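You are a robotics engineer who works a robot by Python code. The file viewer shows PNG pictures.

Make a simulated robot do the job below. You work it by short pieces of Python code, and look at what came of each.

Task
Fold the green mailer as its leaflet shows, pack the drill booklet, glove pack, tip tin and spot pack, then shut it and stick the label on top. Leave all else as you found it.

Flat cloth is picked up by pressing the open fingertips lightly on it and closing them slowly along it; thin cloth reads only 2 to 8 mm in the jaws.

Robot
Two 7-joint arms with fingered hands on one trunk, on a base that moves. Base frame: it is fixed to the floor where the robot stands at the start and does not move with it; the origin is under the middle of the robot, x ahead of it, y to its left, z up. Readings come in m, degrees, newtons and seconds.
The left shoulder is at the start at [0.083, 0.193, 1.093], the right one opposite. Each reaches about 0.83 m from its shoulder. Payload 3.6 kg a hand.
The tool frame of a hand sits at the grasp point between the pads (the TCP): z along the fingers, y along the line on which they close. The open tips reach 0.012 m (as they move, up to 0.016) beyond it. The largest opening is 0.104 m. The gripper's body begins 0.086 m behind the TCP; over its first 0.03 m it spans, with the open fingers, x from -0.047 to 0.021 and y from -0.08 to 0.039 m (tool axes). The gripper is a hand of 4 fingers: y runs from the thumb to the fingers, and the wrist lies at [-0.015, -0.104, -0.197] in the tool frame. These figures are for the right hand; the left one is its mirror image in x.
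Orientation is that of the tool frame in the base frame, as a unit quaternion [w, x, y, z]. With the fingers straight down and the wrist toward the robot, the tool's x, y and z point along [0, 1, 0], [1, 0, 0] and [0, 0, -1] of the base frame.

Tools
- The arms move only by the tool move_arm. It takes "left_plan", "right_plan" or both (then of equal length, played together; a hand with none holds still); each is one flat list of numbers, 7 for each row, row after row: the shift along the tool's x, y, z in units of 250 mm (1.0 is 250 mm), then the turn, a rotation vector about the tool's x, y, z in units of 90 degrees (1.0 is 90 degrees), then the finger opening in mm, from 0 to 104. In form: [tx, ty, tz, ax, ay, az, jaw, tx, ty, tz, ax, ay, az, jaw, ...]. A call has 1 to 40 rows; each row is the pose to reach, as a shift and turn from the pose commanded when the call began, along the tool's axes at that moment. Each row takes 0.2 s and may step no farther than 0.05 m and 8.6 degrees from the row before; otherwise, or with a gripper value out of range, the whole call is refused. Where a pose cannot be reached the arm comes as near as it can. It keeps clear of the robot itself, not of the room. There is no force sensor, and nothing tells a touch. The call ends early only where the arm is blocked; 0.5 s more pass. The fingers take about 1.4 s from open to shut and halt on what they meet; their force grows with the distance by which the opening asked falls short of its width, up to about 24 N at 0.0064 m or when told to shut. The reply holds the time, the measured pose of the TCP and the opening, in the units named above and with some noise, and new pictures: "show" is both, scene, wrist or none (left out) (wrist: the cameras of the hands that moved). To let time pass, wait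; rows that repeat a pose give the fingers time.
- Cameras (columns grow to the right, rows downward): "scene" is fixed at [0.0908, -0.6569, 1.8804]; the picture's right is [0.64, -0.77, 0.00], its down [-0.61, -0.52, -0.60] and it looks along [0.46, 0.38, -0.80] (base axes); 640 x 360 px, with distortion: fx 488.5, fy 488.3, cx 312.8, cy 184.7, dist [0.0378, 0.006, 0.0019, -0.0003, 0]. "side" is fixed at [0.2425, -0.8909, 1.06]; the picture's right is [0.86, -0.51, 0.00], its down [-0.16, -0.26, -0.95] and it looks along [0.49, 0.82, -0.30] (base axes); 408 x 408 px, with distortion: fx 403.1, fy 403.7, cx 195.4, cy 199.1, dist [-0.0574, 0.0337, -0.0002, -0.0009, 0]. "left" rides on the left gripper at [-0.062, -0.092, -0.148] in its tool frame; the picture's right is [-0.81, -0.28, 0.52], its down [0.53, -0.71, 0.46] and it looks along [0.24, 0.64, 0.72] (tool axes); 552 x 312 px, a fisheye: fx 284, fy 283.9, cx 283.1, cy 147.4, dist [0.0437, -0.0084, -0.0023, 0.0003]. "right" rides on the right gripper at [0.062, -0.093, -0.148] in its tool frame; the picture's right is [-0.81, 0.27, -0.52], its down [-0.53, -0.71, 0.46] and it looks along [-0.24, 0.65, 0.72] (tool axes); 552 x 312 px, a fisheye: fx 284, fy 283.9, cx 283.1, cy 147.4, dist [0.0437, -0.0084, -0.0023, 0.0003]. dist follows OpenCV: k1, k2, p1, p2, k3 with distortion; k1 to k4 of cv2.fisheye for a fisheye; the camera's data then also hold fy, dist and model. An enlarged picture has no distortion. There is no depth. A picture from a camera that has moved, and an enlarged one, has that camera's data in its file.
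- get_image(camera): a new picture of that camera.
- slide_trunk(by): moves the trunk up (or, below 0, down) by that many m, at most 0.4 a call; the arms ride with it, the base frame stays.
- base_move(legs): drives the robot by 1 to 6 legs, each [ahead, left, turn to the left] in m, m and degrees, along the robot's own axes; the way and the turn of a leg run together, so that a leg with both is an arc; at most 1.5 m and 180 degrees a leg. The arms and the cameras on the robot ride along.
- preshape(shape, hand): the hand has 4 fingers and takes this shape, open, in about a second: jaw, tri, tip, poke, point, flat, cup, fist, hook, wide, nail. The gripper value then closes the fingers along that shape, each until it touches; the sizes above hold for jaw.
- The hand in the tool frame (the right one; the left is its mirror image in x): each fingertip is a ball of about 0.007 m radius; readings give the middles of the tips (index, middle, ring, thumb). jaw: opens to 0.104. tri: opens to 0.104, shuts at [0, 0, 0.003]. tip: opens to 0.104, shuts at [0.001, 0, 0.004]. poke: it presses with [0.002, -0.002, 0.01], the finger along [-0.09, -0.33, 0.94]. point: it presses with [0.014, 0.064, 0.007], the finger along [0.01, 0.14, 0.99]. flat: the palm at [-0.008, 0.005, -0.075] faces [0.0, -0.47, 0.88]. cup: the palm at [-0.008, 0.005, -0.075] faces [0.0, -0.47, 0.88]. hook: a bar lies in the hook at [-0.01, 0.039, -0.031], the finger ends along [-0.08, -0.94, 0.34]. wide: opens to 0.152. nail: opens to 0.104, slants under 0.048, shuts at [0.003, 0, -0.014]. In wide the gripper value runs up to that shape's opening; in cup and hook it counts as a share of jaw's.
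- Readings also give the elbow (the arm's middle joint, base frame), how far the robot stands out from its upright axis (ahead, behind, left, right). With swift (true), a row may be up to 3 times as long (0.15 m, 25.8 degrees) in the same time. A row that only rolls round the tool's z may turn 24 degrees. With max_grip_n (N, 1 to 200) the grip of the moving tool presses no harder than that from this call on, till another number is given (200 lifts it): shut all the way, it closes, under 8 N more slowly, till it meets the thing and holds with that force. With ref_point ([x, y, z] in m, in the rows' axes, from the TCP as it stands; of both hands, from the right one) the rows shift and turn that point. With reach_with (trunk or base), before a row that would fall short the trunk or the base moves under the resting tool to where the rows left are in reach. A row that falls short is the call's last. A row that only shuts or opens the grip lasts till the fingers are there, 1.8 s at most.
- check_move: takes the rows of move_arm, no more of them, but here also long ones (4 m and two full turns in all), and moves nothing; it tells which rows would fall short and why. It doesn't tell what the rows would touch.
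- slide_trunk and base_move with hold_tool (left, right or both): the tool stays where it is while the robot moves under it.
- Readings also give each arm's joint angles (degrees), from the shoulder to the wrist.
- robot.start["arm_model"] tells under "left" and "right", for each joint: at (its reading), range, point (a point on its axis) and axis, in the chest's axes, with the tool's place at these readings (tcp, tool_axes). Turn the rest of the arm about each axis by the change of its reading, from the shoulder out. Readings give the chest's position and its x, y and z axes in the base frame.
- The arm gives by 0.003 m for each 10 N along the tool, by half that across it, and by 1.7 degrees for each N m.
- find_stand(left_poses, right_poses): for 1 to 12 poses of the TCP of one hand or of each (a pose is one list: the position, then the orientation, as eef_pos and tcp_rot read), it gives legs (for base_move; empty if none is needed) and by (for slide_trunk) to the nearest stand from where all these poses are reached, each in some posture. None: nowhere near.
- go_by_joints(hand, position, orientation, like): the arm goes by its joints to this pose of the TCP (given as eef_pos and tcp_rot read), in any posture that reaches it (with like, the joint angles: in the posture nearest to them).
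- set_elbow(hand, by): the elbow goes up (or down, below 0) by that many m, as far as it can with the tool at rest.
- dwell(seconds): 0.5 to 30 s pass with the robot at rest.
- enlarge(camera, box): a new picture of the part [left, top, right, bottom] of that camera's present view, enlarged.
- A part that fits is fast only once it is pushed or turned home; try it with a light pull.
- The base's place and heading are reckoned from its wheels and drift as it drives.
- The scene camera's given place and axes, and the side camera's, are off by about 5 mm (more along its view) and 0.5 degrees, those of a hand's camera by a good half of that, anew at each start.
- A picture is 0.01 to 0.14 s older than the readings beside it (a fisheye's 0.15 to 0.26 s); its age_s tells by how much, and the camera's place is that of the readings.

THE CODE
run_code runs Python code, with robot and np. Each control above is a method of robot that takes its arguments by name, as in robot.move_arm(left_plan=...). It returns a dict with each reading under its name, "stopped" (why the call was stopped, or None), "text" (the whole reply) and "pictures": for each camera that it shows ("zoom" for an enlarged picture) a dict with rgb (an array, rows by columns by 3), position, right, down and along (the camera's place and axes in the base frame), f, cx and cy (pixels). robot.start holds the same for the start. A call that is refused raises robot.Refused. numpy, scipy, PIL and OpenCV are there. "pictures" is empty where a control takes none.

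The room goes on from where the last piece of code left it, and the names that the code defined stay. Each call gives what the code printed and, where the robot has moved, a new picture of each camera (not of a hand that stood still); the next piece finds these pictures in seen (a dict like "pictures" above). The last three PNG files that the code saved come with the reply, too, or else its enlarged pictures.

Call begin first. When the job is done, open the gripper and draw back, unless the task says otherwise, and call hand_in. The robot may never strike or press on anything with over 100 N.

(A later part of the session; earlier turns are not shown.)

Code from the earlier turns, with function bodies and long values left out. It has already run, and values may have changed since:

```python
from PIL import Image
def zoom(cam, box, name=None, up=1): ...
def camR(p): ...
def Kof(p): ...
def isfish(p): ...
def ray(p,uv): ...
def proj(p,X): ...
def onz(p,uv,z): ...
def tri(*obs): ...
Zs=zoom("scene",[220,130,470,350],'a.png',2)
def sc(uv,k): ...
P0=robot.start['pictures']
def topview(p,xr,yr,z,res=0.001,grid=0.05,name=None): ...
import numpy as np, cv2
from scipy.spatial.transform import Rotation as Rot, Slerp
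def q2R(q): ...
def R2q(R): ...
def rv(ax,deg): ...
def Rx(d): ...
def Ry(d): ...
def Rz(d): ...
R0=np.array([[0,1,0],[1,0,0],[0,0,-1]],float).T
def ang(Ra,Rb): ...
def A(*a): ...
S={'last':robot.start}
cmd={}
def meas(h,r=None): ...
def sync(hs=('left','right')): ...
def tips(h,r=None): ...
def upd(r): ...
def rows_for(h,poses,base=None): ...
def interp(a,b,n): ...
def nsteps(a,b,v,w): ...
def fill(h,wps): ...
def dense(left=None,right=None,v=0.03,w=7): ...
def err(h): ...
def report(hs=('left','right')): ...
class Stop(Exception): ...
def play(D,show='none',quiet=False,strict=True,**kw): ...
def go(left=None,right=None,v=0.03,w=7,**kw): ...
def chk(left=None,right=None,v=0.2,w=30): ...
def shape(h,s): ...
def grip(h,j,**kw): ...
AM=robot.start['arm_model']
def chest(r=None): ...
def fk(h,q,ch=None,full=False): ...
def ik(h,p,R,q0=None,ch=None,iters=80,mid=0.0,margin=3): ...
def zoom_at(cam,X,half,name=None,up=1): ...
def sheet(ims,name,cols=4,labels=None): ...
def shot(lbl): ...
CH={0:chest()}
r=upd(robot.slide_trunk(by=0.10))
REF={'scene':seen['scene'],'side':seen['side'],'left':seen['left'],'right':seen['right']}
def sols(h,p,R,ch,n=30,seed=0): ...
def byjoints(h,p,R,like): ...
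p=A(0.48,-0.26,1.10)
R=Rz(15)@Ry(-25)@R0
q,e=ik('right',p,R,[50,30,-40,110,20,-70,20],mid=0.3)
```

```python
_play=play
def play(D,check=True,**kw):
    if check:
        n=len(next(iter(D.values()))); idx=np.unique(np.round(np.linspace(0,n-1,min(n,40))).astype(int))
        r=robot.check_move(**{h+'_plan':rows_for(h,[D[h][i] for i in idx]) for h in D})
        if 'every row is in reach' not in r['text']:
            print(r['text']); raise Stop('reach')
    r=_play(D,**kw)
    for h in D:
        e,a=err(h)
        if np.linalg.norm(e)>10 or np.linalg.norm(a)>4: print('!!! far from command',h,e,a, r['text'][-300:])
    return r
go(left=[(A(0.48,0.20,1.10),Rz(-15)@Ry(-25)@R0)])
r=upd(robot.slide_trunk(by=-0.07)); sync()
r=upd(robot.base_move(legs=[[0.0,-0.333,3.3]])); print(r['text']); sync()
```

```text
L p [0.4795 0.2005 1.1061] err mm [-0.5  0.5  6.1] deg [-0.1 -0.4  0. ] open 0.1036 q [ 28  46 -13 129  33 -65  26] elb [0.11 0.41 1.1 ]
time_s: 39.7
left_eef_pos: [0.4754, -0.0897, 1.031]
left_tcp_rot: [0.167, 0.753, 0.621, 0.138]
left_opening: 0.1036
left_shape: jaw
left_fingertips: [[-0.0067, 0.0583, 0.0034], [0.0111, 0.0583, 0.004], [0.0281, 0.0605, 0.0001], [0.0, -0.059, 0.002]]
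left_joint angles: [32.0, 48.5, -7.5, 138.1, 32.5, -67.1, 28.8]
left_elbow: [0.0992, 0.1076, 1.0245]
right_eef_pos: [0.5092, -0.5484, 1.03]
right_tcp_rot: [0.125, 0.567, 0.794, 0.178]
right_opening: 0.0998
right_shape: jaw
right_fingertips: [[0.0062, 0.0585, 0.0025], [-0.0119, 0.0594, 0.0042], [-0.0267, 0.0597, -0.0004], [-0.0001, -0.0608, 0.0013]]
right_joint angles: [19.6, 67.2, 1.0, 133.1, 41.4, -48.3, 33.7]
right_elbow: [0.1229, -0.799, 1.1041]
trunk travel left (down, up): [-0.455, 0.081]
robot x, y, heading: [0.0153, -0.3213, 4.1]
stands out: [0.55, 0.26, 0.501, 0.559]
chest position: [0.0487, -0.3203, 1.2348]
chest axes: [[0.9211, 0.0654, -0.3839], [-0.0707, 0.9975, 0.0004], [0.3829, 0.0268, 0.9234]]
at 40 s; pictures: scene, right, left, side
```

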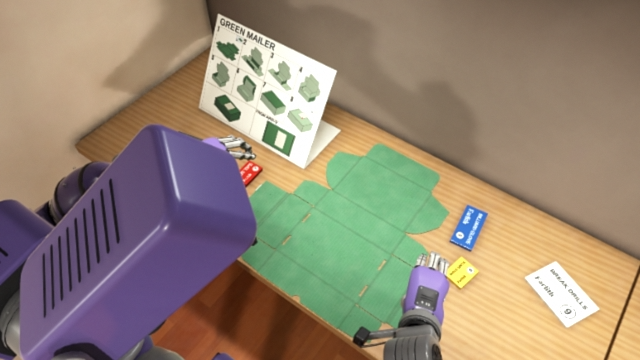

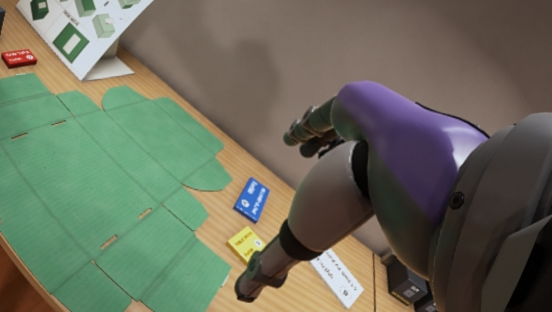

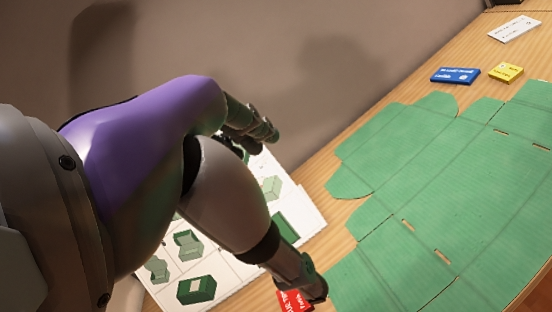

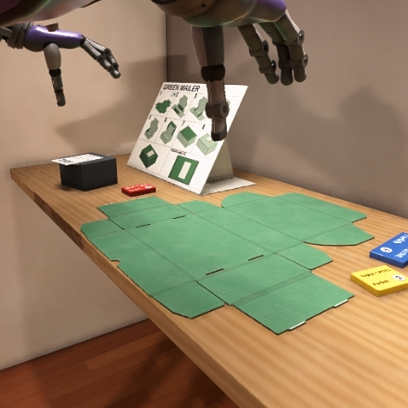

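```python
CAL=[]
def wshot(h):
    r=robot.get_image(camera=h); p=r['pictures'][h]; return p,r
p,r=wshot('left'); print(r.keys()); 
def settle(n=3):
    rs=[robot.dwell(seconds=0.5) for _ in range(n)]; upd(rs[-1])
    out={}
    for h in ('left','right'):
        P=np.array([r[h+'_eef_pos'] for r in rs]); out[h]=(P.mean(0),Rot.from_matrix([q2R(r[h+'_tcp_rot']) for r in rs]).mean().as_matrix(),P.std(0))
    return out
o=settle(4); print(o['left'][2],o['right'][2])
for h in o: cmd[h]=o[h][:2]
def calshot():
    o=settle(2)
    for h in ('left','right'):
        p,_=wshot(h); CAL.append((h,p,o[h][:2]))
calshot()
Y=3.4
for l,r_ in [((A(0.52,-0.08,0.93),Rz(Y-10)@R0),(A(0.55,-0.52,0.93),Rz(Y+10)@R0)),
             ((A(0.55,-0.16,0.86),Rz(Y)@R0),(A(0.56,-0.44,0.86),Rz(Y)@R0)),
             ((A(0.50,-0.16,0.90),Rz(Y-35)@Ry(10)@R0),(A(0.52,-0.46,0.90),Rz(Y+35)@Ry(10)@R0)),
             ((A(0.47,-0.17,0.86),Rz(Y+10)@Ry(-25)@R0),(A(0.48,-0.45,0.86),Rz(Y-10)@Ry(-25)@R0)),
             ((A(0.62,-0.15,0.92),Rz(Y)@Rx(-15)@R0),(A(0.63,-0.45,0.92),Rz(Y)@Rx(15)@R0))]:
    go(left=[l],right=[r_]); calshot()
sheet([c[1]['rgb'] for c in CAL],'a.png',3)
```

```text
dict_keys(['stopped', 'text', 'taken', 'pictures'])
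[0. 0. 0.] [0. 0. 0.]
L p [ 0.5217 -0.0793  0.9311] err mm [1.7 0.7 1.1] deg [ 0.2 -0.3  0. ] open 0.1036 q [ 51  40 -25 112  36 -82  23] elb [0.18 0.07 1.02]
R p [ 0.5481 -0.5224  0.9305] err mm [-1.9 -2.4  0.5] deg [-0.2 -0.1 -0.1] open 0.0998 q [ 53  49 -30 112  42 -76  28] elb [ 0.23 -0.73  1.05]
L p [ 0.5505 -0.1572  0.8581] err mm [ 0.5  2.8 -1.9] deg [0.1 0.1 0.2] open 0.1036 q [ 51  24 -35 101  15 -80  36] elb [ 0.21 -0.    0.98]
R p [ 0.5602 -0.4396  0.8636] err mm [0.2 0.4 3.6] deg [-0.3  0.2 -0.2] open 0.0998 q [ 52  32 -39 104  20 -79  42] elb [ 0.25 -0.65  1.  ]
L p [ 0.5003 -0.1601  0.8994] err mm [ 0.3 -0.1 -0.6] deg [-0.1 -0.1 -0.1] open 0.1036 q [ 58  32 -35 105  46 -86   5] elb [0.22 0.04 1.02]
R p [ 0.5203 -0.4582  0.8997] err mm [ 0.3  1.8 -0.3] deg [-0.3 -0.1  0.1] open 0.0998 q [ 60  42 -39 105  53 -80   6] elb [ 0.26 -0.69  1.04]
L p [ 0.4695 -0.1705  0.8614] err mm [-0.5 -0.5  1.4] deg [-0.3 -0.2  0.2] open 0.1036 q [ 23  22 -36 122 -31 -70  55] elb [ 0.07 -0.02  0.93]
R p [ 0.4793 -0.4494  0.8611] err mm [-0.7  0.6  1.1] deg [-0.2 -0.2 -0.1] open 0.0998 q [ 22  32 -36 126 -27 -70  61] elb [ 0.11 -0.66  0.95]
L p [ 0.6229 -0.1483  0.9207] err mm [2.9 1.7 0.7] deg [ 0.   0.3 -0.2] open 0.1037 q [ 61  20 -25  86  31 -75  28] elb [ 0.25 -0.01  1.01]
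R p [ 0.6302 -0.449   0.9184] err mm [ 0.2  1.  -1.6] deg [-0.1  0.3 -0. ] open 0.0998 q [ 60  30 -28  90  38 -72  32] elb [ 0.28 -0.64  1.02]
at 56 s; pictures: scene, right, left, side, a.png
```

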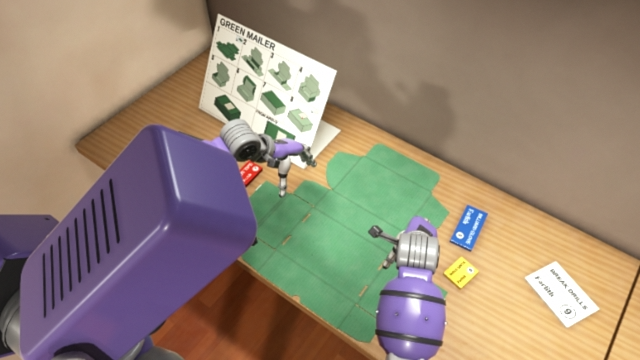

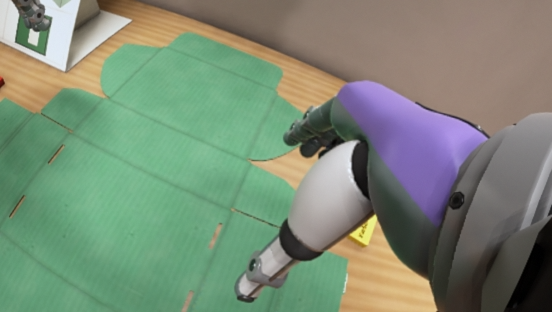

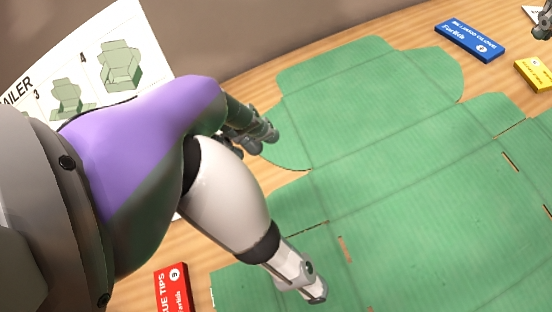

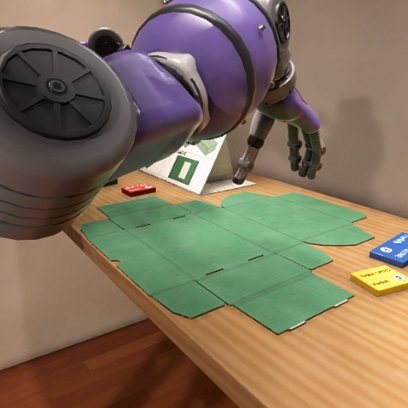

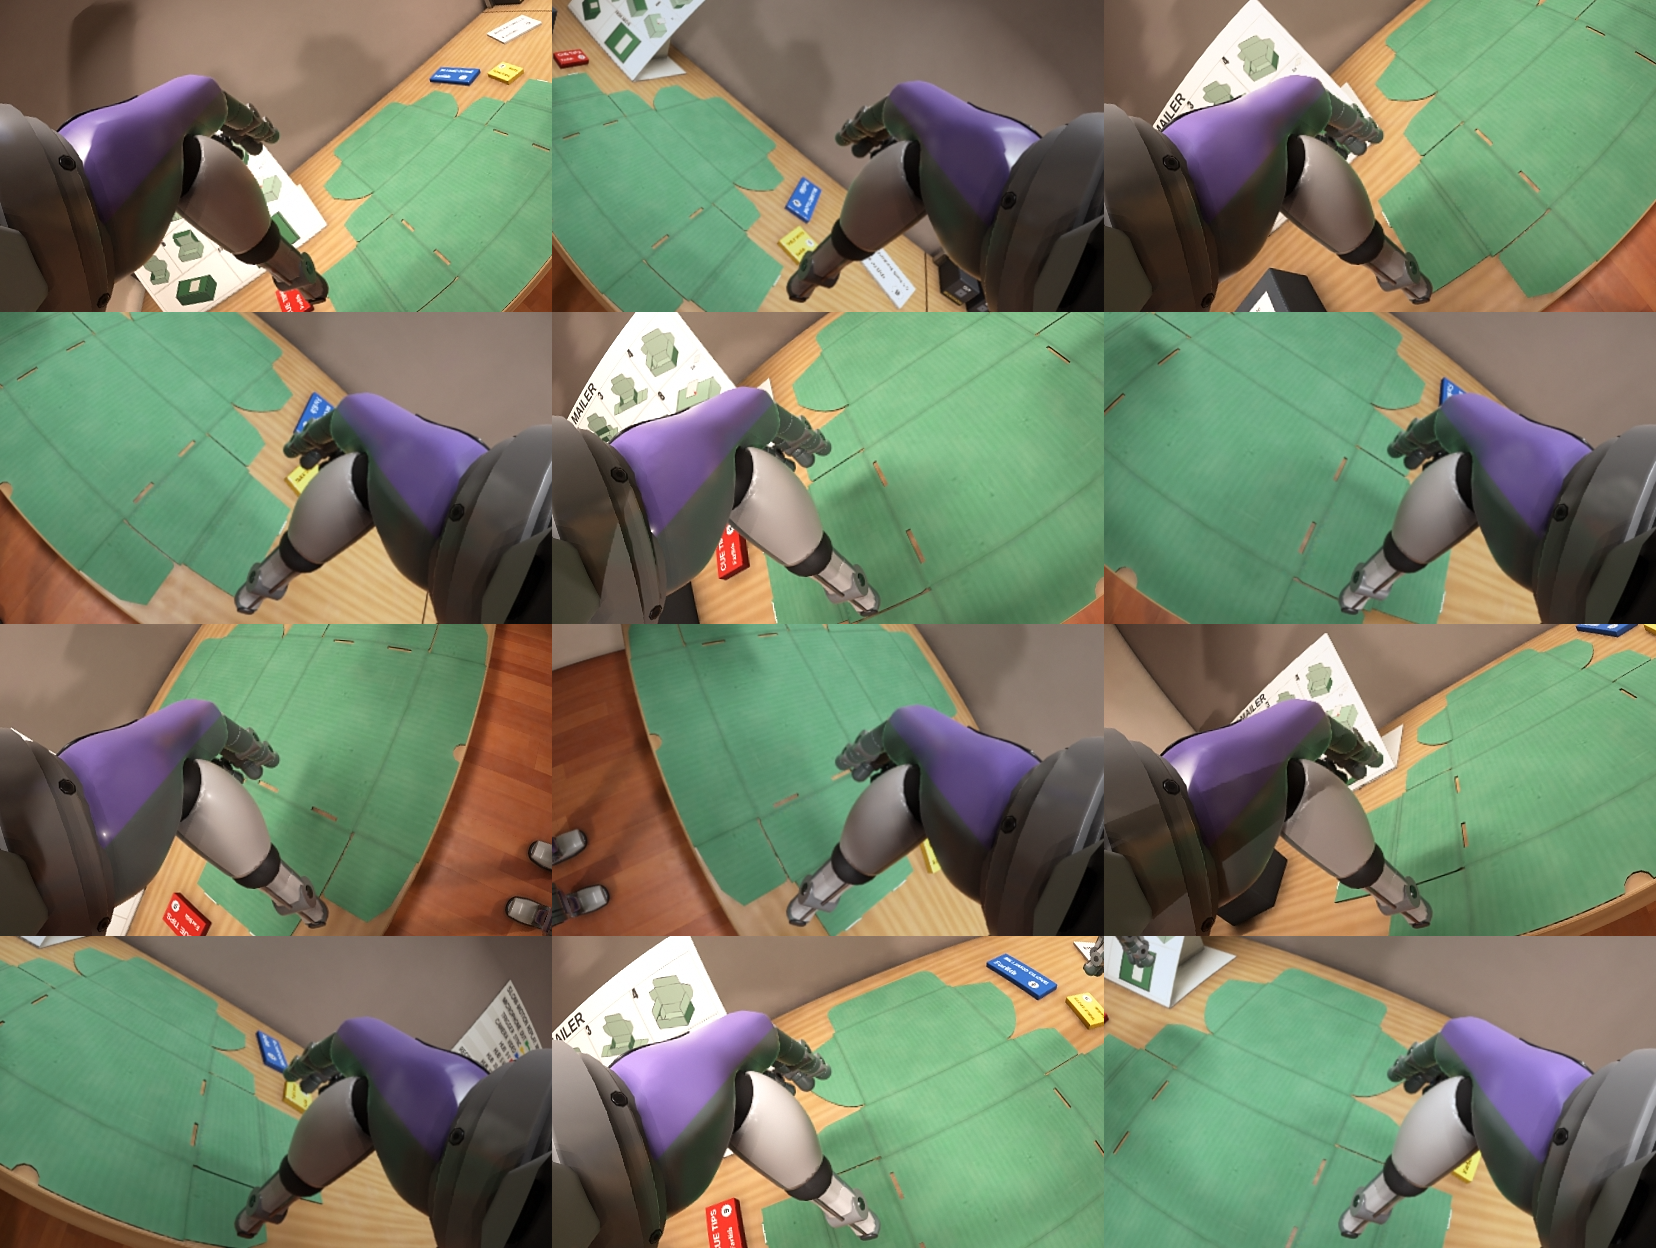

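```python
from scipy.optimize import least_squares
def px2xy(c,r): return (1.02-r*0.0005,0.05-c*0.0005)
featpx={'slotLB':(455,773),'slotLF':(466,946),'slotRB':(935,743),'slotRF':(946,917),'notch':(722,1150),'LinB':(119,731),'LinF':(137,1032),'RinB':(1268,660),'RinF':(1286,963),
'dustL':(300,290),'dustR':(1035,245),'lidL':(435,222),'lidR':(892,200),'tuckL':(445,85),'tuckR':(868,62),'vL':(435,541),'vR':(925,511),'earLB':(286,586),'earRB':(1085,539),'earLF':(320,1155),'earRF':(1120,1105),
'cLB':(290,703),'cRB':(1098,653),'cLF':(310,1040),'cRF':(1117,990)}
FE={k:px2xy(*v) for k,v in featpx.items()}
def green(im):
    f=im.astype(np.float32)+8; return (f[...,1]-f[...,0])/(f[...,1]+f[...,0])
def patch(p,xy,half,z=0.763,res=0.0005):
    return topview(p,(xy[0]-half+1e-7,xy[0]+half),(xy[1]-half+1e-7,xy[1]+half),z,res,grid=None)
def match(p,k,srch=0.014,off=(0,0)):
    xy=FE[k]; h=0.02; xy2=(xy[0]+off[0],xy[1]+off[1])
    uv=proj(p,[[xy2[0]+a,xy2[1]+b,0.763] for a in(-h,h) for b in (-h,h)]); H,W=p['rgb'].shape[:2]
    if (uv<0).any() or (uv[:,0]>W-1).any() or (uv[:,1]>H-1).any(): return None
    T=cv2.GaussianBlur(green(patch(Zs,xy,h)),(0,0),2); I=cv2.GaussianBlur(green(patch(p,xy2,h+srch)),(0,0),2)
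    m=cv2.matchTemplate(I,T,cv2.TM_CCOEFF_NORMED); _,mx,_,(c,r)=cv2.minMaxLoc(m)
    if min(c,r)==0 or max(c,r)==m.shape[0]-1: return None
    X=A(xy2[0]+srch-r*0.0005,xy2[1]+srch-c*0.0005,0.763)
    return mx,X,proj(p,X)[0]
OBS=[]
views=[(h,p) for h,p,_ in CAL]+[('scene',Zs),('side',REF['sideZ'])]
for i,(h,p) in enumerate(views):
    L=[]
    for k in FE:
        m=match(p,k)
        if m and m[0]>(0.75 if 'slot' in k else 0.93): OBS.append((i,k,m[2])); L.append(m[1][:2]-FE[k])
    print(i,h,len(L),np.median(L,0)*1000,np.std(L,0)*1000)
```

```text
0 left 16 [-5.   5.5] [1.0821 0.8379]
1 right 17 [-9.5  7. ] [2.2786 3.3945]
2 left 12 [-6.   6.5] [0.5818 1.8597]
3 right 9 [-10.   8.] [1.983  3.5651]
4 left 7 [-5.5  7. ] [0.7284 0.6999]
5 right 5 [-10.    7.5] [2.7821 3.2156]
6 left 9 [-3.5  5.5] [1.1413 0.4581]
7 right 5 [-10.    2.5] [1.9849 4.3977]
8 left 15 [-1.   6.5] [2.2301 2.1092]
9 right 13 [-10.5   8. ] [2.1852 3.8707]
10 left 13 [-6.5  7. ] [0.8462 2.3071]
11 right 9 [-9.5  3. ] [2.225  4.2171]
12 scene 23 [0. 0.] [0. 0.]
13 side 20 [-4.25  0.25] [1.0186 1.5802]
at 56 s; pictures: none, as the robot has not moved
```

```python
keys=sorted(set(k for _,k,_ in OBS)); 
def adj(p,x):
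    # x: rot (cam axes, rad), trans (cam axes)
    q=dict(p); R=camR(p); R2=Rot.from_rotvec(x[:3]).as_matrix()@R
    q['right'],q['down'],q['along']=R2; q['position']=np.array(p['position'])+R.T@x[3:6]; return q
names=['left','right','scene','side']
def unpack(x):
    C={n:x[6*i:6*i+6] for i,n in enumerate(names)}; z=x[24]; XY=x[25:25+2*len(keys)].reshape(-1,2); V=x[25+2*len(keys):].reshape(-1,6)
    return C,z,dict(zip(keys,XY)),V
byv={}
for i,k,uv in OBS: byv.setdefault(i,[]).append((k,uv))
def resid(x,raw=False):
    C,z,XY,V=unpack(x); out=[]
    for i,L in byv.items():
        h,p=views[i]; q=adj(p,C[h]+(V[i] if i<12 else 0))
        out.append(((proj(q,[[*XY[k],z] for k,_ in L])-np.array([uv for _,uv in L]))/0.5).ravel())
    if raw: return out
    for n in names:
        s=(0.005,0.003) if n in('left','right') else (0.01,0.01)
        out.append(C[n][:3]/s[0]); out.append(C[n][3:]/s[1])
    out.append((V[:,:3]/0.002).ravel()); out.append((V[:,3:]/0.0008).ravel())
    return np.concatenate(out)
x0=np.r_[np.zeros(24),0.763,np.array([FE[k] for k in keys]).ravel(),np.zeros(72)]
sol=least_squares(resid,x0,loss='soft_l1',x_scale=0.001)
C,zb,XY,V=unpack(sol.x)
print('z',zb); 
for n in names: print(n,np.degrees(C[n][:3]),C[n][3:]*1000)
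print([round(float(np.sqrt((o**2).mean())*0.5),2) for o in resid(sol.x,True)])
print(np.round(np.c_[np.degrees(V[:,:3]),V[:,3:]*1000],2))
for k in keys: print(k,XY[k],(XY[k]-FE[k])*1000)
```

```text
z 0.7629280973685393
left [0.2605 0.1546 0.132 ] [ 3.1335 -0.4612  0.76  ]
right [ 0.195  -0.129  -0.0252] [ 2.5636 -2.1548 -5.6592]
scene [-0.0647  0.1024  0.2926] [-7.3221  4.27    5.8749]
side [ 0.0588  0.0337 -0.017 ] [-4.92   -1.4065  6.8873]
[0.16, 0.13, 0.77, 0.2, 0.09, 0.18, 0.17, 0.16, 0.35, 0.27, 1.22, 0.17, 0.19, 0.29]
[[ 0.05  0.01  0.    0.28 -0.07  0.5 ]
 [ 0.01 -0.02  0.03  0.14 -0.05 -0.09]
 [-0.   -0.03  0.   -0.05 -0.34 -0.76]
 [ 0.   -0.05 -0.01  0.24 -0.02 -0.11]
 [-0.02  0.01  0.02  0.1  -0.13  0.15]
 [ 0.01 -0.02 -0.04 -0.14 -0.51  0.16]
 [-0.03 -0.03 -0.05  0.26 -0.13 -0.03]
 [-0.04  0.   -0.01 -0.01  0.02  0.11]
 [ 0.05  0.03  0.04 -0.1   1.4   0.19]
 [ 0.1   0.02  0.05  0.1   0.54 -0.08]
 [-0.01  0.02  0.   -0.34 -0.08 -0.13]
 [-0.05  0.04 -0.01 -0.18 -0.09 -0.19]]
LinB [ 0.6454 -0.0054] [-9.1039  4.1022]
LinF [ 0.4958 -0.0165] [-8.1873  2.0071]
RinB [ 0.6836 -0.5764] [-6.4422  7.6064]
RinF [ 0.5328 -0.5857] [-5.6526  7.3402]
cLB [ 0.66 -0.09] [-8.5194  5.0341]
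cLF [ 0.4919 -0.1004] [-8.0555  4.5574]
cRB [ 0.6871 -0.4917] [-6.4197  7.295 ]
cRF [ 0.5188 -0.502 ] [-6.1621  6.4697]
dustL [ 0.8655 -0.094 ] [-9.5219  5.9931]
dustR [ 0.8899 -0.4591] [-7.6175  8.3952]
earLB [ 0.7185 -0.0882] [-8.4902  4.8414]
earLF [ 0.4352 -0.1065] [-7.302  3.527]
earRB [ 0.7437 -0.4849] [-6.7637  7.6338]
earRF [ 0.4616 -0.503 ] [-5.9108  7.0075]
lidL [ 0.8994 -0.1606] [-9.635   6.9112]
lidR [ 0.9117 -0.3879] [-8.2781  8.1228]
notch [ 0.438  -0.3065] [-6.9932  4.5292]
slotLB [ 0.6252 -0.1724] [-8.343   5.0733]
slotLF [ 0.5396 -0.1784] [-7.4068  4.65  ]
slotRB [ 0.6417 -0.4108] [-6.8206  6.7007]
slotRF [ 0.5554 -0.4166] [-6.0643  6.3595]
tuckL [ 0.9679 -0.1655] [-9.6304  7.0002]
tuckR [ 0.9804 -0.3756] [-8.5665  8.3503]
vL [ 0.7408 -0.1607] [-8.6636  6.7703]
vR [ 0.7572 -0.4053] [-7.2588  7.209 ]
at 56 s; pictures: none, as the robot has not moved
```

```python
CC={n:C[n].copy() for n in names}
def pic(cam): 
    return adj(robot.get_image(camera=cam)['pictures'][cam],CC[cam])
def zm(cam,box,name=None,up=1): return adj(zoom(cam,box,name,up),CC[cam])
def zat(cam,X,half,name=None,up=1):
    p=adj(P0[cam],CC[cam]) if cam in('scene','side') else pic(cam)
    u,v=proj(p,X)[0]; H,W=p['rgb'].shape[:2]; hw=half; hh=half*H/W
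    u=np.clip(u,hw,W-hw); v=np.clip(v,hh,H-hh)
    return zm(cam,[int(u-hw),int(v-hh),int(u+hw),int(v+hh)],name,up)
def projN(p,pts):
    if 'dist' in p and not isfish(p):
        Xc=(pts-np.array(p['position']))@camR(p).T; n=Xc[:,:2]/Xc[:,2:]; k=p['dist']; r2=(n**2).sum(1)
        rad=1+k[0]*r2+k[1]*r2**2+k[4]*r2**3
        xd=n[:,0]*rad+2*k[2]*n[:,0]*n[:,1]+k[3]*(r2+2*n[:,0]**2); yd=n[:,1]*rad+k[2]*(r2+2*n[:,1]**2)+2*k[3]*n[:,0]*n[:,1]
        return np.c_[xd*p['f']+p['cx'],yd*p['fy']+p['cy']]
    return proj(p,pts)
ZT=0.761
BF={'o':A(0.5905,-0.29455,ZT),'yaw':3.88}
def B(x,y,z=0,F=None):
    F=F or BF; return F['o']+Rz(F['yaw'])@A(x,y,z)
def toB(P,F=None):
    F=F or BF; return (np.array(P)-F['o'])@Rz(F['yaw'])
def RB(R,F=None): return Rz((F or BF)['yaw'])@R
def boxview(p,xr,yr,z=0.002,res=0.0005,grid=0.02,name=None,F=None):
    F=F or BF
    xs=np.arange(xr[1],xr[0],-res); ys=np.arange(yr[1],yr[0],-res); X,Yy=np.meshgrid(xs,ys,indexing='ij')
    pts=np.c_[X.ravel(),Yy.ravel(),np.full(X.size,z)]@Rz(F['yaw']).T+F['o']
    uv=projN(p,pts).reshape(X.shape+(2,)).astype(np.float32); im=cv2.remap(p['rgb'],uv[...,0],uv[...,1],cv2.INTER_CUBIC)
    if grid:
        ov=im.copy()
        for x in np.arange(np.ceil(xr[0]/grid)*grid,xr[1],grid):
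            r=int(round((xr[1]-x)/res)); cv2.line(ov,(0,r),(im.shape[1],r),(255,255,255),1)
            for t in (im,ov): cv2.putText(t,'%d'%round(x*1000),(2,r-2),0,0.4,(255,255,0),1)
        for y in np.arange(np.ceil(yr[0]/grid)*grid,yr[1],grid):
            c=int(round((yr[1]-y)/res)); cv2.line(ov,(c,0),(c,im.shape[0]),(255,255,255),1)
            for t in (im,ov): cv2.putText(t,'%d'%round(y*1000),(c+2,12),0,0.35,(255,255,0),1)
        im=cv2.addWeighted(im,0.8,ov,0.2,0)
    if name: Image.fromarray(im).save(name)
    return im
boxview(adj(Zs,CC['scene']),(-0.2,0.42),(-0.32,0.32),name='a.png')
go(left=[(B(-0.06,0.20,0.15),RB(Rz(-10)@R0))],right=[(B(-0.06,-0.22,0.15),RB(Rz(10)@R0))])
settle(1)
p=zat('left',B(0,0.17,0),110); boxview(p,(-0.18,0.18),(0.08,0.31),res=0.00025,grid=0.01,name='b.png')
```

```text
L p [ 0.5202 -0.0968  0.9117] err mm [3.1 2.3 0.7] deg [-0.  -0.3  0.3] open 0.1037 q [ 48  35 -25 112  31 -82  24] elb [0.18 0.05 1.  ]
R p [ 0.5416 -0.5176  0.9122] err mm [-3.9  0.5  1.2] deg [-0.4 -0.3  0.2] open 0.0998 q [ 49  47 -28 112  39 -74  26] elb [ 0.22 -0.72  1.04]
at 57 s; pictures: scene, right, left, side, a.png, b.png
```

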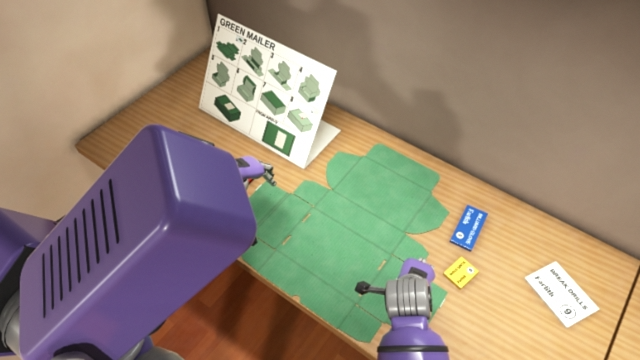

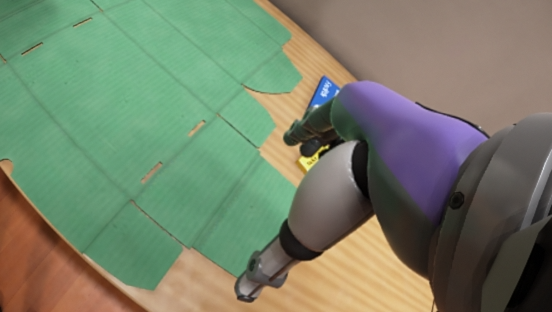

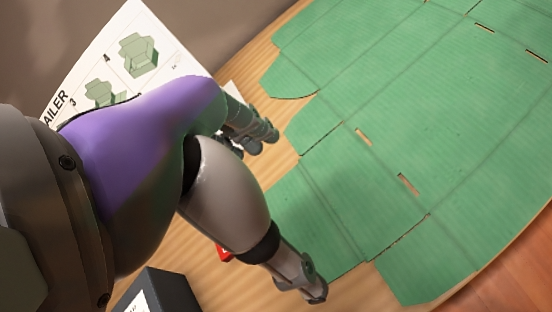

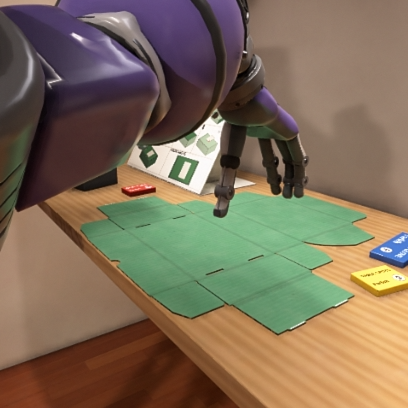

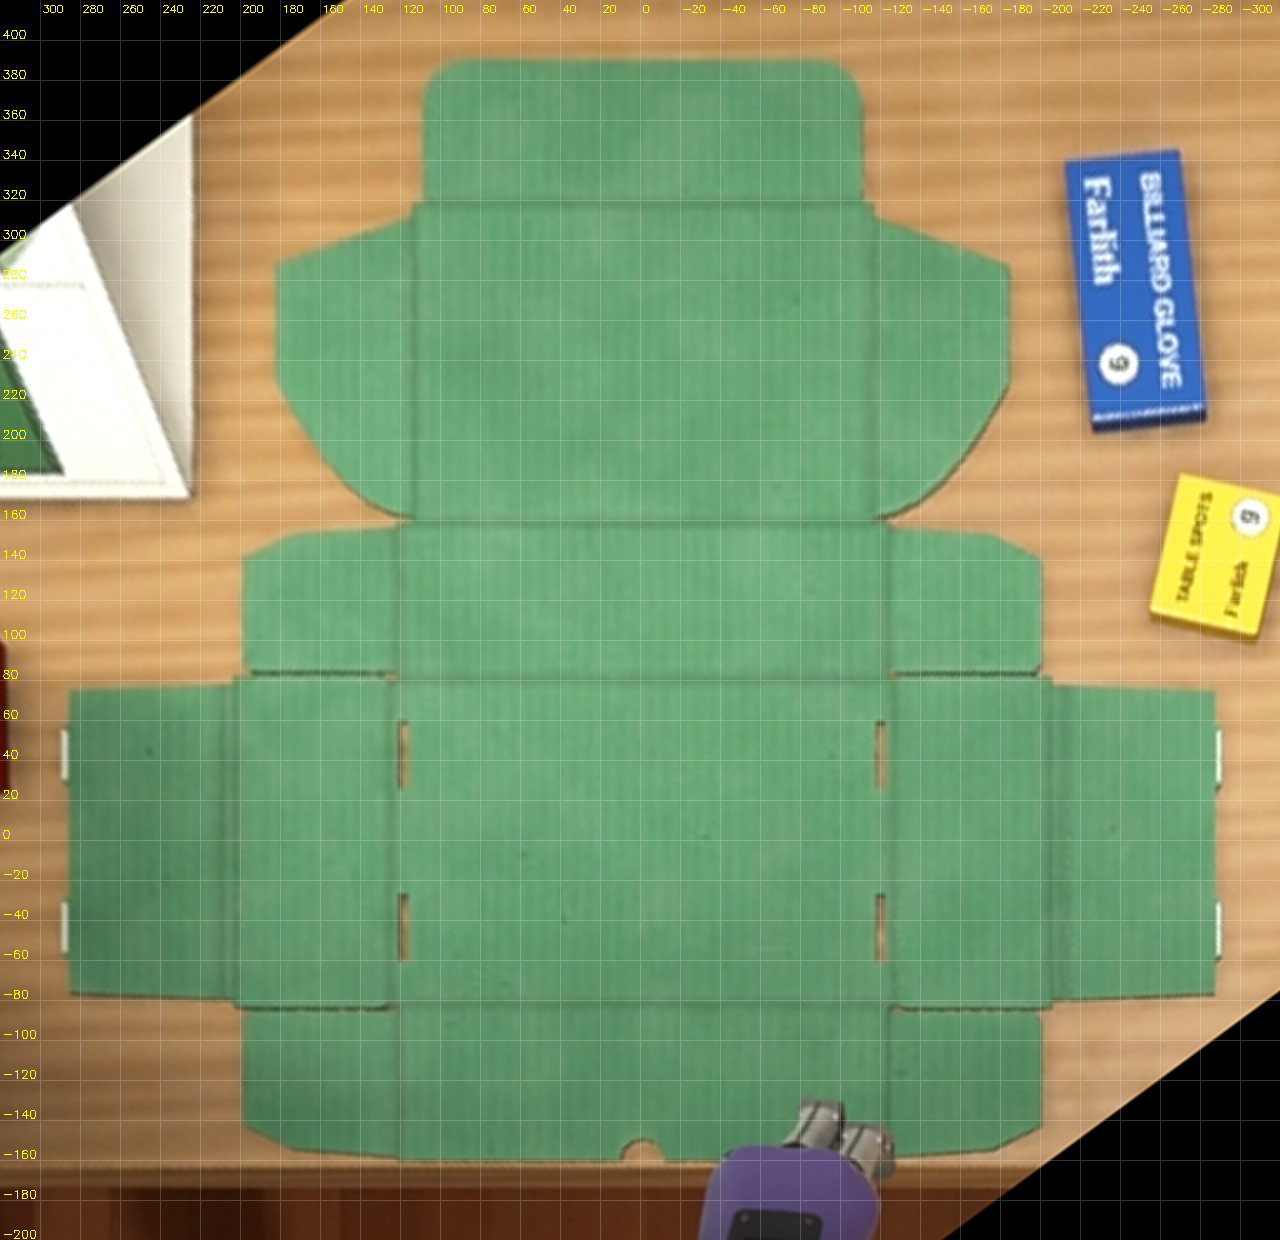

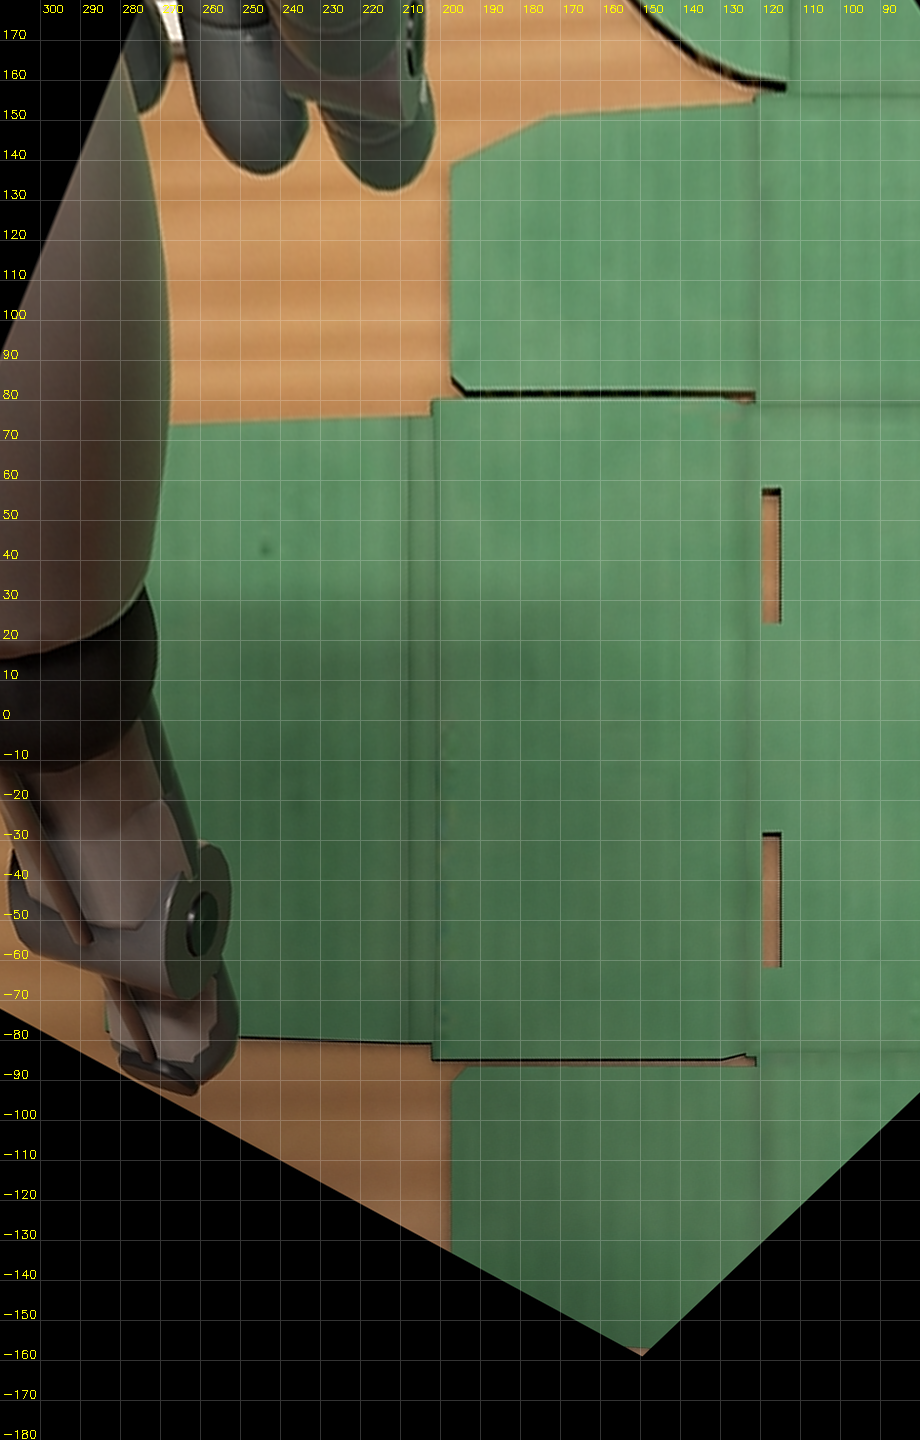

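```python
report()
for k in range(3):
    go(left=[(None,)],right=[(None,)])
go(left=[(cmd['left'][0]+[0,0,-0.02],)],right=[(cmd['right'][0]+[0,0,-0.02],)],v=0.005)
settle(1); report()
go(left=[(cmd['left'][0]+[0,0,0.02],)],right=[(cmd['right'][0]+[0,0,0.02],)],v=0.005)
settle(1); report()
go(left=[(cmd['left'][0]+[0.02,0,0],)],right=[(cmd['right'][0]+[0.02,0,0],)],v=0.005)
go(left=[(cmd['left'][0]+[-0.02,0,0],)],right=[(cmd['right'][0]+[-0.02,0,0],)],v=0.005)
go(left=[(cmd['left'][0]+[0,0.02,0],)],right=[(cmd['right'][0]+[0,0.02,0],)],v=0.005)
go(left=[(cmd['left'][0]+[0,-0.02,0],)],right=[(cmd['right'][0]+[0,-0.02,0],)],v=0.005)
print(S['last']['text'])
```

```text
L p [ 0.5203 -0.0971  0.9115] err mm [3.2 2.  0.5] deg [-0.2 -0.2  0.3] open 0.1037 q [ 48  35 -25 112  31 -82  24] elb [0.18 0.05 1.  ]
R p [ 0.5431 -0.5181  0.9097] err mm [-2.4  0.  -1.3] deg [-0.3 -0.   0.1] open 0.0998 q [ 49  47 -28 112  39 -74  26] elb [ 0.22 -0.72  1.04]
L p [ 0.5202 -0.0971  0.9115] err mm [3.1 2.  0.5] deg [-0.2 -0.2  0.3] open 0.1037 q [ 48  35 -25 112  31 -82  24] elb [0.18 0.05 1.  ]
R p [ 0.5431 -0.5181  0.9098] err mm [-2.4  0.  -1.2] deg [-0.3 -0.   0.1] open 0.0998 q [ 49  47 -28 112  39 -74  26] elb [ 0.22 -0.72  1.04]
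L p [ 0.5202 -0.0972  0.9115] err mm [3.1 1.9 0.5] deg [-0.2 -0.2  0.3] open 0.1037 q [ 48  35 -25 112  31 -82  24] elb [0.18 0.05 1.  ]
R p [ 0.5432 -0.518   0.9098] err mm [-2.3  0.1 -1.2] deg [-0.3 -0.   0.1] open 0.0998 q [ 49  47 -28 112  39 -74  26] elb [ 0.22 -0.72  1.04]
L p [ 0.5202 -0.0972  0.9115] err mm [3.1 1.9 0.5] deg [-0.2 -0.2  0.3] open 0.1037 q [ 48  35 -25 112  31 -82  24] elb [0.18 0.05 1.  ]
R p [ 0.5431 -0.518   0.9098] err mm [-2.4  0.1 -1.2] deg [-0.3 -0.   0.1] open 0.0998 q [ 49  47 -28 112  39 -74  26] elb [ 0.22 -0.72  1.04]
L p [ 0.5175 -0.0998  0.8922] err mm [ 0.4 -0.7  1.2] deg [-0.1 -0.1  0.3] open 0.1037 q [ 46  35 -25 111  29 -79  24] elb [0.17 0.05 1.  ]
R p [ 0.5456 -0.5175  0.8918] err mm [0.1 0.6 0.8] deg [-0.2 -0.   0.1] open 0.0998 q [ 47  46 -29 110  38 -71  26] elb [ 0.21 -0.72  1.03]
L p [ 0.5175 -0.1     0.8924] err mm [ 0.4 -0.9  1.4] deg [-0.2 -0.2  0.3] open 0.1037 q [ 46  35 -25 111  29 -79  24] elb [0.17 0.05 1.  ]
R p [ 0.5455 -0.5176  0.8917] err mm [-0.   0.5  0.7] deg [-0.3 -0.   0.1] open 0.0998 q [ 47  46 -29 110  38 -71  26] elb [ 0.21 -0.72  1.03]
L p [ 0.5166 -0.0997  0.9125] err mm [-0.5 -0.6  1.5] deg [-0.2 -0.2  0.3] open 0.1037 q [ 48  35 -25 112  31 -82  24] elb [0.18 0.05 1.  ]
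R p [ 0.5454 -0.5186  0.9117] err mm [-0.1 -0.5  0.7] deg [-0.3 -0.   0.1] open 0.0998 q [ 49  47 -28 111  39 -74  26] elb [ 0.22 -0.72  1.04]
L p [ 0.5167 -0.0996  0.9125] err mm [-0.4 -0.5  1.5] deg [-0.2 -0.2  0.3] open 0.1037 q [ 48  35 -25 112  31 -82  24] elb [0.18 0.05 1.  ]
R p [ 0.5454 -0.5185  0.9119] err mm [-0.1 -0.4  0.9] deg [-0.3 -0.   0.1] open 0.0998 q [ 49  47 -28 111  39 -74  26] elb [ 0.22 -0.72  1.04]
L p [ 0.5363 -0.098   0.9109] err mm [-0.8  1.1 -0.1] deg [-0.2 -0.2  0.3] open 0.1037 q [ 51  34 -26 108  31 -81  22] elb [0.19 0.04 1.  ]
R p [ 0.5654 -0.5183  0.9121] err mm [-0.1 -0.2  1.1] deg [-0.3 -0.   0.1] open 0.0998 q [ 52  45 -29 106  40 -74  24] elb [ 0.23 -0.71  1.04]
L p [ 0.5176 -0.0995  0.9134] err mm [ 0.5 -0.4  2.4] deg [-0.2 -0.2  0.3] open 0.1037 q [ 48  36 -26 112  31 -82  25] elb [0.18 0.06 1.  ]
R p [ 0.5462 -0.5167  0.9122] err mm [0.7 1.4 1.2] deg [-0.3 -0.   0.1] open 0.0998 q [ 49  47 -28 111  39 -74  26] elb [ 0.22 -0.72  1.04]
L p [ 0.5178 -0.0804  0.9118] err mm [ 0.7 -1.3  0.8] deg [-0.1 -0.1  0.3] open 0.1037 q [ 47  38 -24 111  33 -80  23] elb [0.17 0.06 1.01]
R p [ 0.5446 -0.4995  0.9115] err mm [-0.9 -1.4  0.5] deg [-0.2 -0.   0.1] open 0.0998 q [ 50  44 -30 112  37 -76  28] elb [ 0.23 -0.71  1.03]
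L p [ 0.5173 -0.0989  0.9122] err mm [0.2 0.2 1.2] deg [-0.  -0.2  0.3] open 0.1037 q [ 48  36 -26 112  31 -82  25] elb [0.18 0.06 1.  ]
R p [ 0.5467 -0.5197  0.9098] err mm [ 1.2 -1.6 -1.2] deg [-0.3 -0.   0.1] open 0.0998 q [ 49  47 -28 111  39 -74  26] elb [ 0.22 -0.72  1.03]
time_s: 66.9
left_eef_pos: [0.5173, -0.0989, 0.9122]
left_tcp_rot: [0.001, 0.742, 0.67, 0.001]
left_opening: 0.1037
left_shape: jaw
left_fingertips: [[-0.0067, 0.0583, 0.0034], [0.0111, 0.0583, 0.004], [0.0281, 0.0605, 0.0001], [0.0, -0.059, 0.002]]
left_joint angles: [48.2, 35.8, -25.5, 112.2, 31.0, -81.7, 24.6]
left_elbow: [0.1779, 0.0564, 1.0022]
right_eef_pos: [0.5467, -0.5197, 0.9098]
right_tcp_rot: [0.002, 0.616, 0.788, -0.002]
right_opening: 0.0998
right_shape: jaw
right_fingertips: [[0.0062, 0.0585, 0.0025], [-0.0119, 0.0594, 0.0042], [-0.0267, 0.0597, -0.0004], [-0.0001, -0.0608, 0.0013]]
right_joint angles: [48.9, 46.6, -28.0, 110.8, 39.1, -74.0, 25.7]
right_elbow: [0.2167, -0.719, 1.0333]
left joints allow a turn about the tool's z of: [190.0, -60.0]
right joints allow a turn about the tool's z of: [70.0, -190.0]
trunk travel left (down, up): [-0.455, 0.081]
robot x, y, heading: [0.0153, -0.3215, 4.1]
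stands out: [0.598, 0.26, 0.442, 0.489]
chest position: [0.0489, -0.3199, 1.2349]
chest axes: [[0.9211, 0.0653, -0.3837], [-0.0707, 0.9975, 0.0], [0.3827, 0.0271, 0.9235]]
at 67 s; pictures: scene, right, side
```

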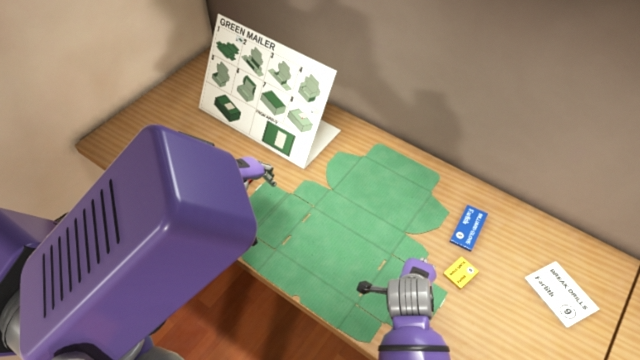

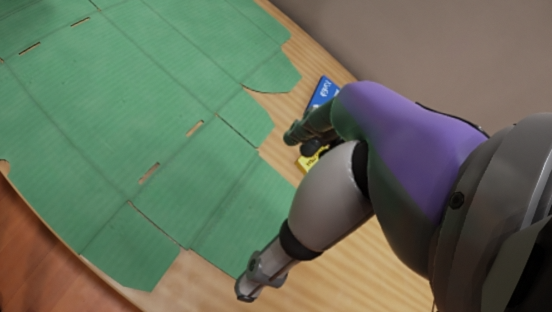

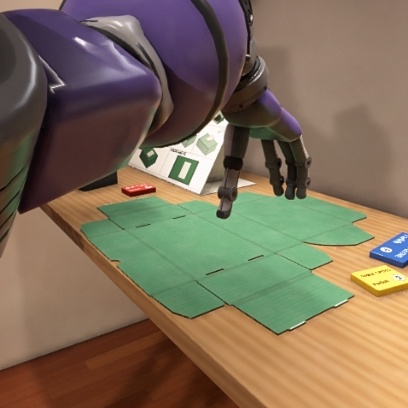

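```python
go(left=[(B(0.01,0.10,0.04),RB(Rz(-12)@R0))],right=[(B(0.01,-0.10,0.04),RB(Rz(12)@R0))],v=0.02)
go(left=[(B(0.01,0.10,0.02),)],right=[(B(0.01,-0.10,0.02),)],v=0.005)
def tipinfo(h): 
    return 'tipsZ %s local %s'%(np.round((tips(h)[:,2]-ZT)*1000,1),np.round(np.array(S['last'][h+'_fingertips'])[:,1:].ravel()*1000,1))
for z in np.arange(0.018,0.0075,-0.002):
    go(left=[(B(0.01,0.10,z),)],right=[(B(0.01,-0.10,z),)],v=0.002,quiet=True,check=False)
    for h in cmd: print(round(z*1000),h[0],np.round(err(h)[0],1),np.round(err(h)[1],1),tipinfo(h))
```

```text
L p [ 0.5944 -0.1914  0.8012] err mm [0.7 2.7 0.2] deg [ 0.4 -0.1  0.3] open 0.1037 q [ 55  16 -37  81  18 -64  22] elb [ 0.23 -0.04  0.98]
R p [ 0.6083 -0.393   0.8001] err mm [ 1.1  0.6 -0.9] deg [-0.1  0.1 -0.3] open 0.0998 q [ 56  22 -41  81  22 -62  24] elb [ 0.27 -0.6   0.99]
L p [ 0.593  -0.1946  0.7825] err mm [-0.7 -0.5  1.5] deg [ 0.4 -0.1  0.3] open 0.1037 q [ 54  16 -37  78  17 -60  22] elb [ 0.23 -0.05  0.98]
R p [ 0.6084 -0.3951  0.7792] err mm [ 1.2 -1.5 -1.8] deg [-0.1  0.1 -0.3] open 0.0998 q [ 56  21 -41  78  22 -58  24] elb [ 0.27 -0.59  0.99]
18 l [-0.2  1.3  1.4] [ 0.4 -0.1  0.3] tipsZ [16.  15.5 19.6 17.3] local [ 58.3   3.4  58.3   4.   60.5   0.1 -59.    2. ]
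18 r [ 0.8 -0.1 -0.5] [-0.1  0.1 -0.4] tipsZ [14.9 13.2 17.8 16.3] local [ 58.5   2.5  59.4   4.2  59.7  -0.4 -60.8   1.3]
16 l [-0.5  0.9  0.9] [ 0.4 -0.1  0.3] tipsZ [13.5 13.  17.1 14.8] local [ 58.3   3.4  58.3   4.   60.5   0.1 -59.    2. ]
16 r [ 1.   0.  -0.4] [-0.1  0.1 -0.4] tipsZ [13.  11.3 15.9 14.4] local [ 58.5   2.5  59.4   4.2  59.7  -0.4 -60.8   1.3]
14 l [ 0.6 -0.2  0.2] [ 0.2 -0.1  0.3] tipsZ [10.8 10.3 14.3 12.1] local [ 58.3   3.4  58.3   4.   60.5   0.1 -59.    2. ]
14 r [ 1.1  0.5 -0.7] [-0.   0.  -0.3] tipsZ [10.8  9.1 13.7 12. ] local [ 58.5   2.5  59.4   4.2  59.7  -0.4 -60.8   1.3]
12 l [-1.1  0.7  0.8] [ 0.3 -0.2  0.3] tipsZ [ 9.5  9.  13.  10.7] local [ 58.3   3.4  58.3   4.   60.5   0.1 -59.    2. ]
12 r [1.1 0.7 0.8] [ 0.1 -0.2 -0.4] tipsZ [10.6  8.9 13.4 11.2] local [ 58.5   2.5  59.4   4.2  59.7  -0.4 -60.8   1.3]
10 l [ 0.8 -0.5  3.1] [ 0.2 -0.4  0.3] tipsZ [10.1  9.5 13.5 10.7] local [ 58.3   3.4  58.3   4.   60.5   0.1 -59.    2. ]
10 r [0.6 1.  2.7] [ 0.2 -0.5 -0.2] tipsZ [10.7 10.2 13.6 10.5] local [ 58.5   2.5  58.6   3.   59.7  -0.4 -59.4   1.7]
8 l [ 0.3 -0.4  4.8] [ 0.2 -0.9  0.3] tipsZ [10.3  9.7 13.8  9.9] local [ 58.3   3.4  58.3   4.   60.5   0.1 -59.    2. ]
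8 r [0.4 1.2 4.7] [ 0.1 -1.1 -0.4] tipsZ [11.2 10.4 14.3  9.9] local [ 58.5   2.5  59.1   3.4  59.7  -0.4 -59.4   1.7]
at 74 s; pictures: scene, right, left, side
```

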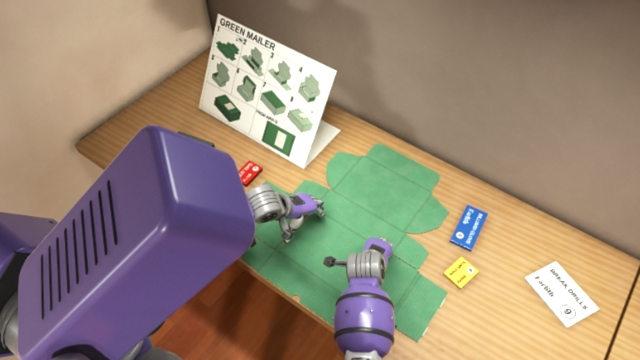

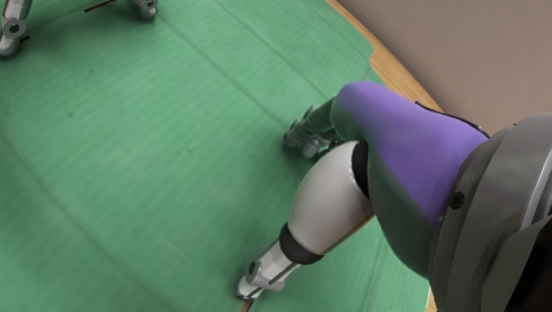

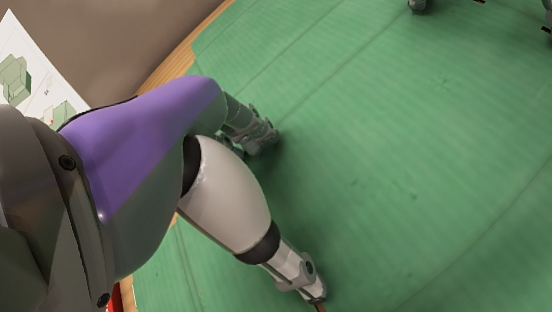

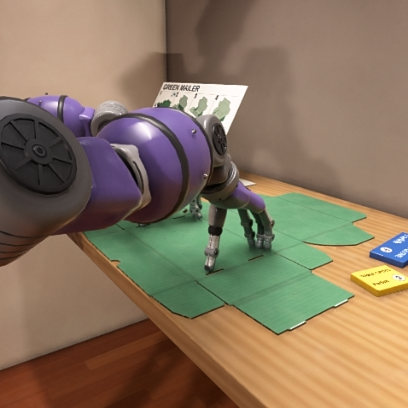

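```python
go(left=[(B(0.01,0.10,0.010),)],right=[(B(0.01,-0.10,0.010),)],v=0.002,check=False)
go(left=[(B(-0.055,0.10,0.010),)],right=[(B(-0.055,-0.10,0.010),)],v=0.005)
go(left=[(B(-0.055,0.10,0.03),),(B(-0.09,0.16,0.12),)],right=[(B(-0.055,-0.10,0.03),),(B(-0.09,-0.17,0.12),)],v=0.015)
settle(1)
a=boxview(pic('left'),(-0.28,0.2),(-0.3,0.3),res=0.0007); b=boxview(pic('right'),(-0.28,0.2),(-0.3,0.3),res=0.0007)
sheet([a,b],'a.png',2)
```

```text
L p [ 0.5927 -0.195   0.7737] err mm [-1.  -0.9  2.7] deg [ 0.3 -0.7  0.3] open 0.1041 q [ 54  15 -38  76  16 -58  22] elb [ 0.23 -0.05  0.98]
R p [ 0.6077 -0.3924  0.7737] err mm [0.5 1.2 2.7] deg [ 0.2 -0.7 -0.4] open 0.0969 q [ 55  21 -41  77  21 -56  24] elb [ 0.26 -0.59  0.99]
L p [ 0.5309 -0.1966  0.7751] err mm [2.  1.9 4.1] deg [ 0.1 -0.5  0.3] open 0.1029 q [ 43  20 -37  93  12 -64  27] elb [ 0.17 -0.03  0.96]
R p [ 0.5457 -0.3984  0.7748] err mm [ 3.3 -0.4  3.8] deg [ 0.  -0.7 -0.4] open 0.0969 q [ 46  27 -41  94  16 -61  31] elb [ 0.22 -0.62  0.97]
L p [ 0.4895 -0.1398  0.8825] err mm [-0.4  1.2  1.5] deg [ 0.2 -0.   0.3] open 0.1039 q [ 43  33 -29 117  24 -81  27] elb [0.16 0.04 0.98]
R p [ 0.5117 -0.469   0.8814] err mm [-0.5  1.3  0.4] deg [-0.1  0.1 -0.3] open 0.1016 q [ 45  43 -32 116  31 -75  31] elb [ 0.21 -0.71  1.02]
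at 83 s; pictures: scene, right, left, side, a.png
```

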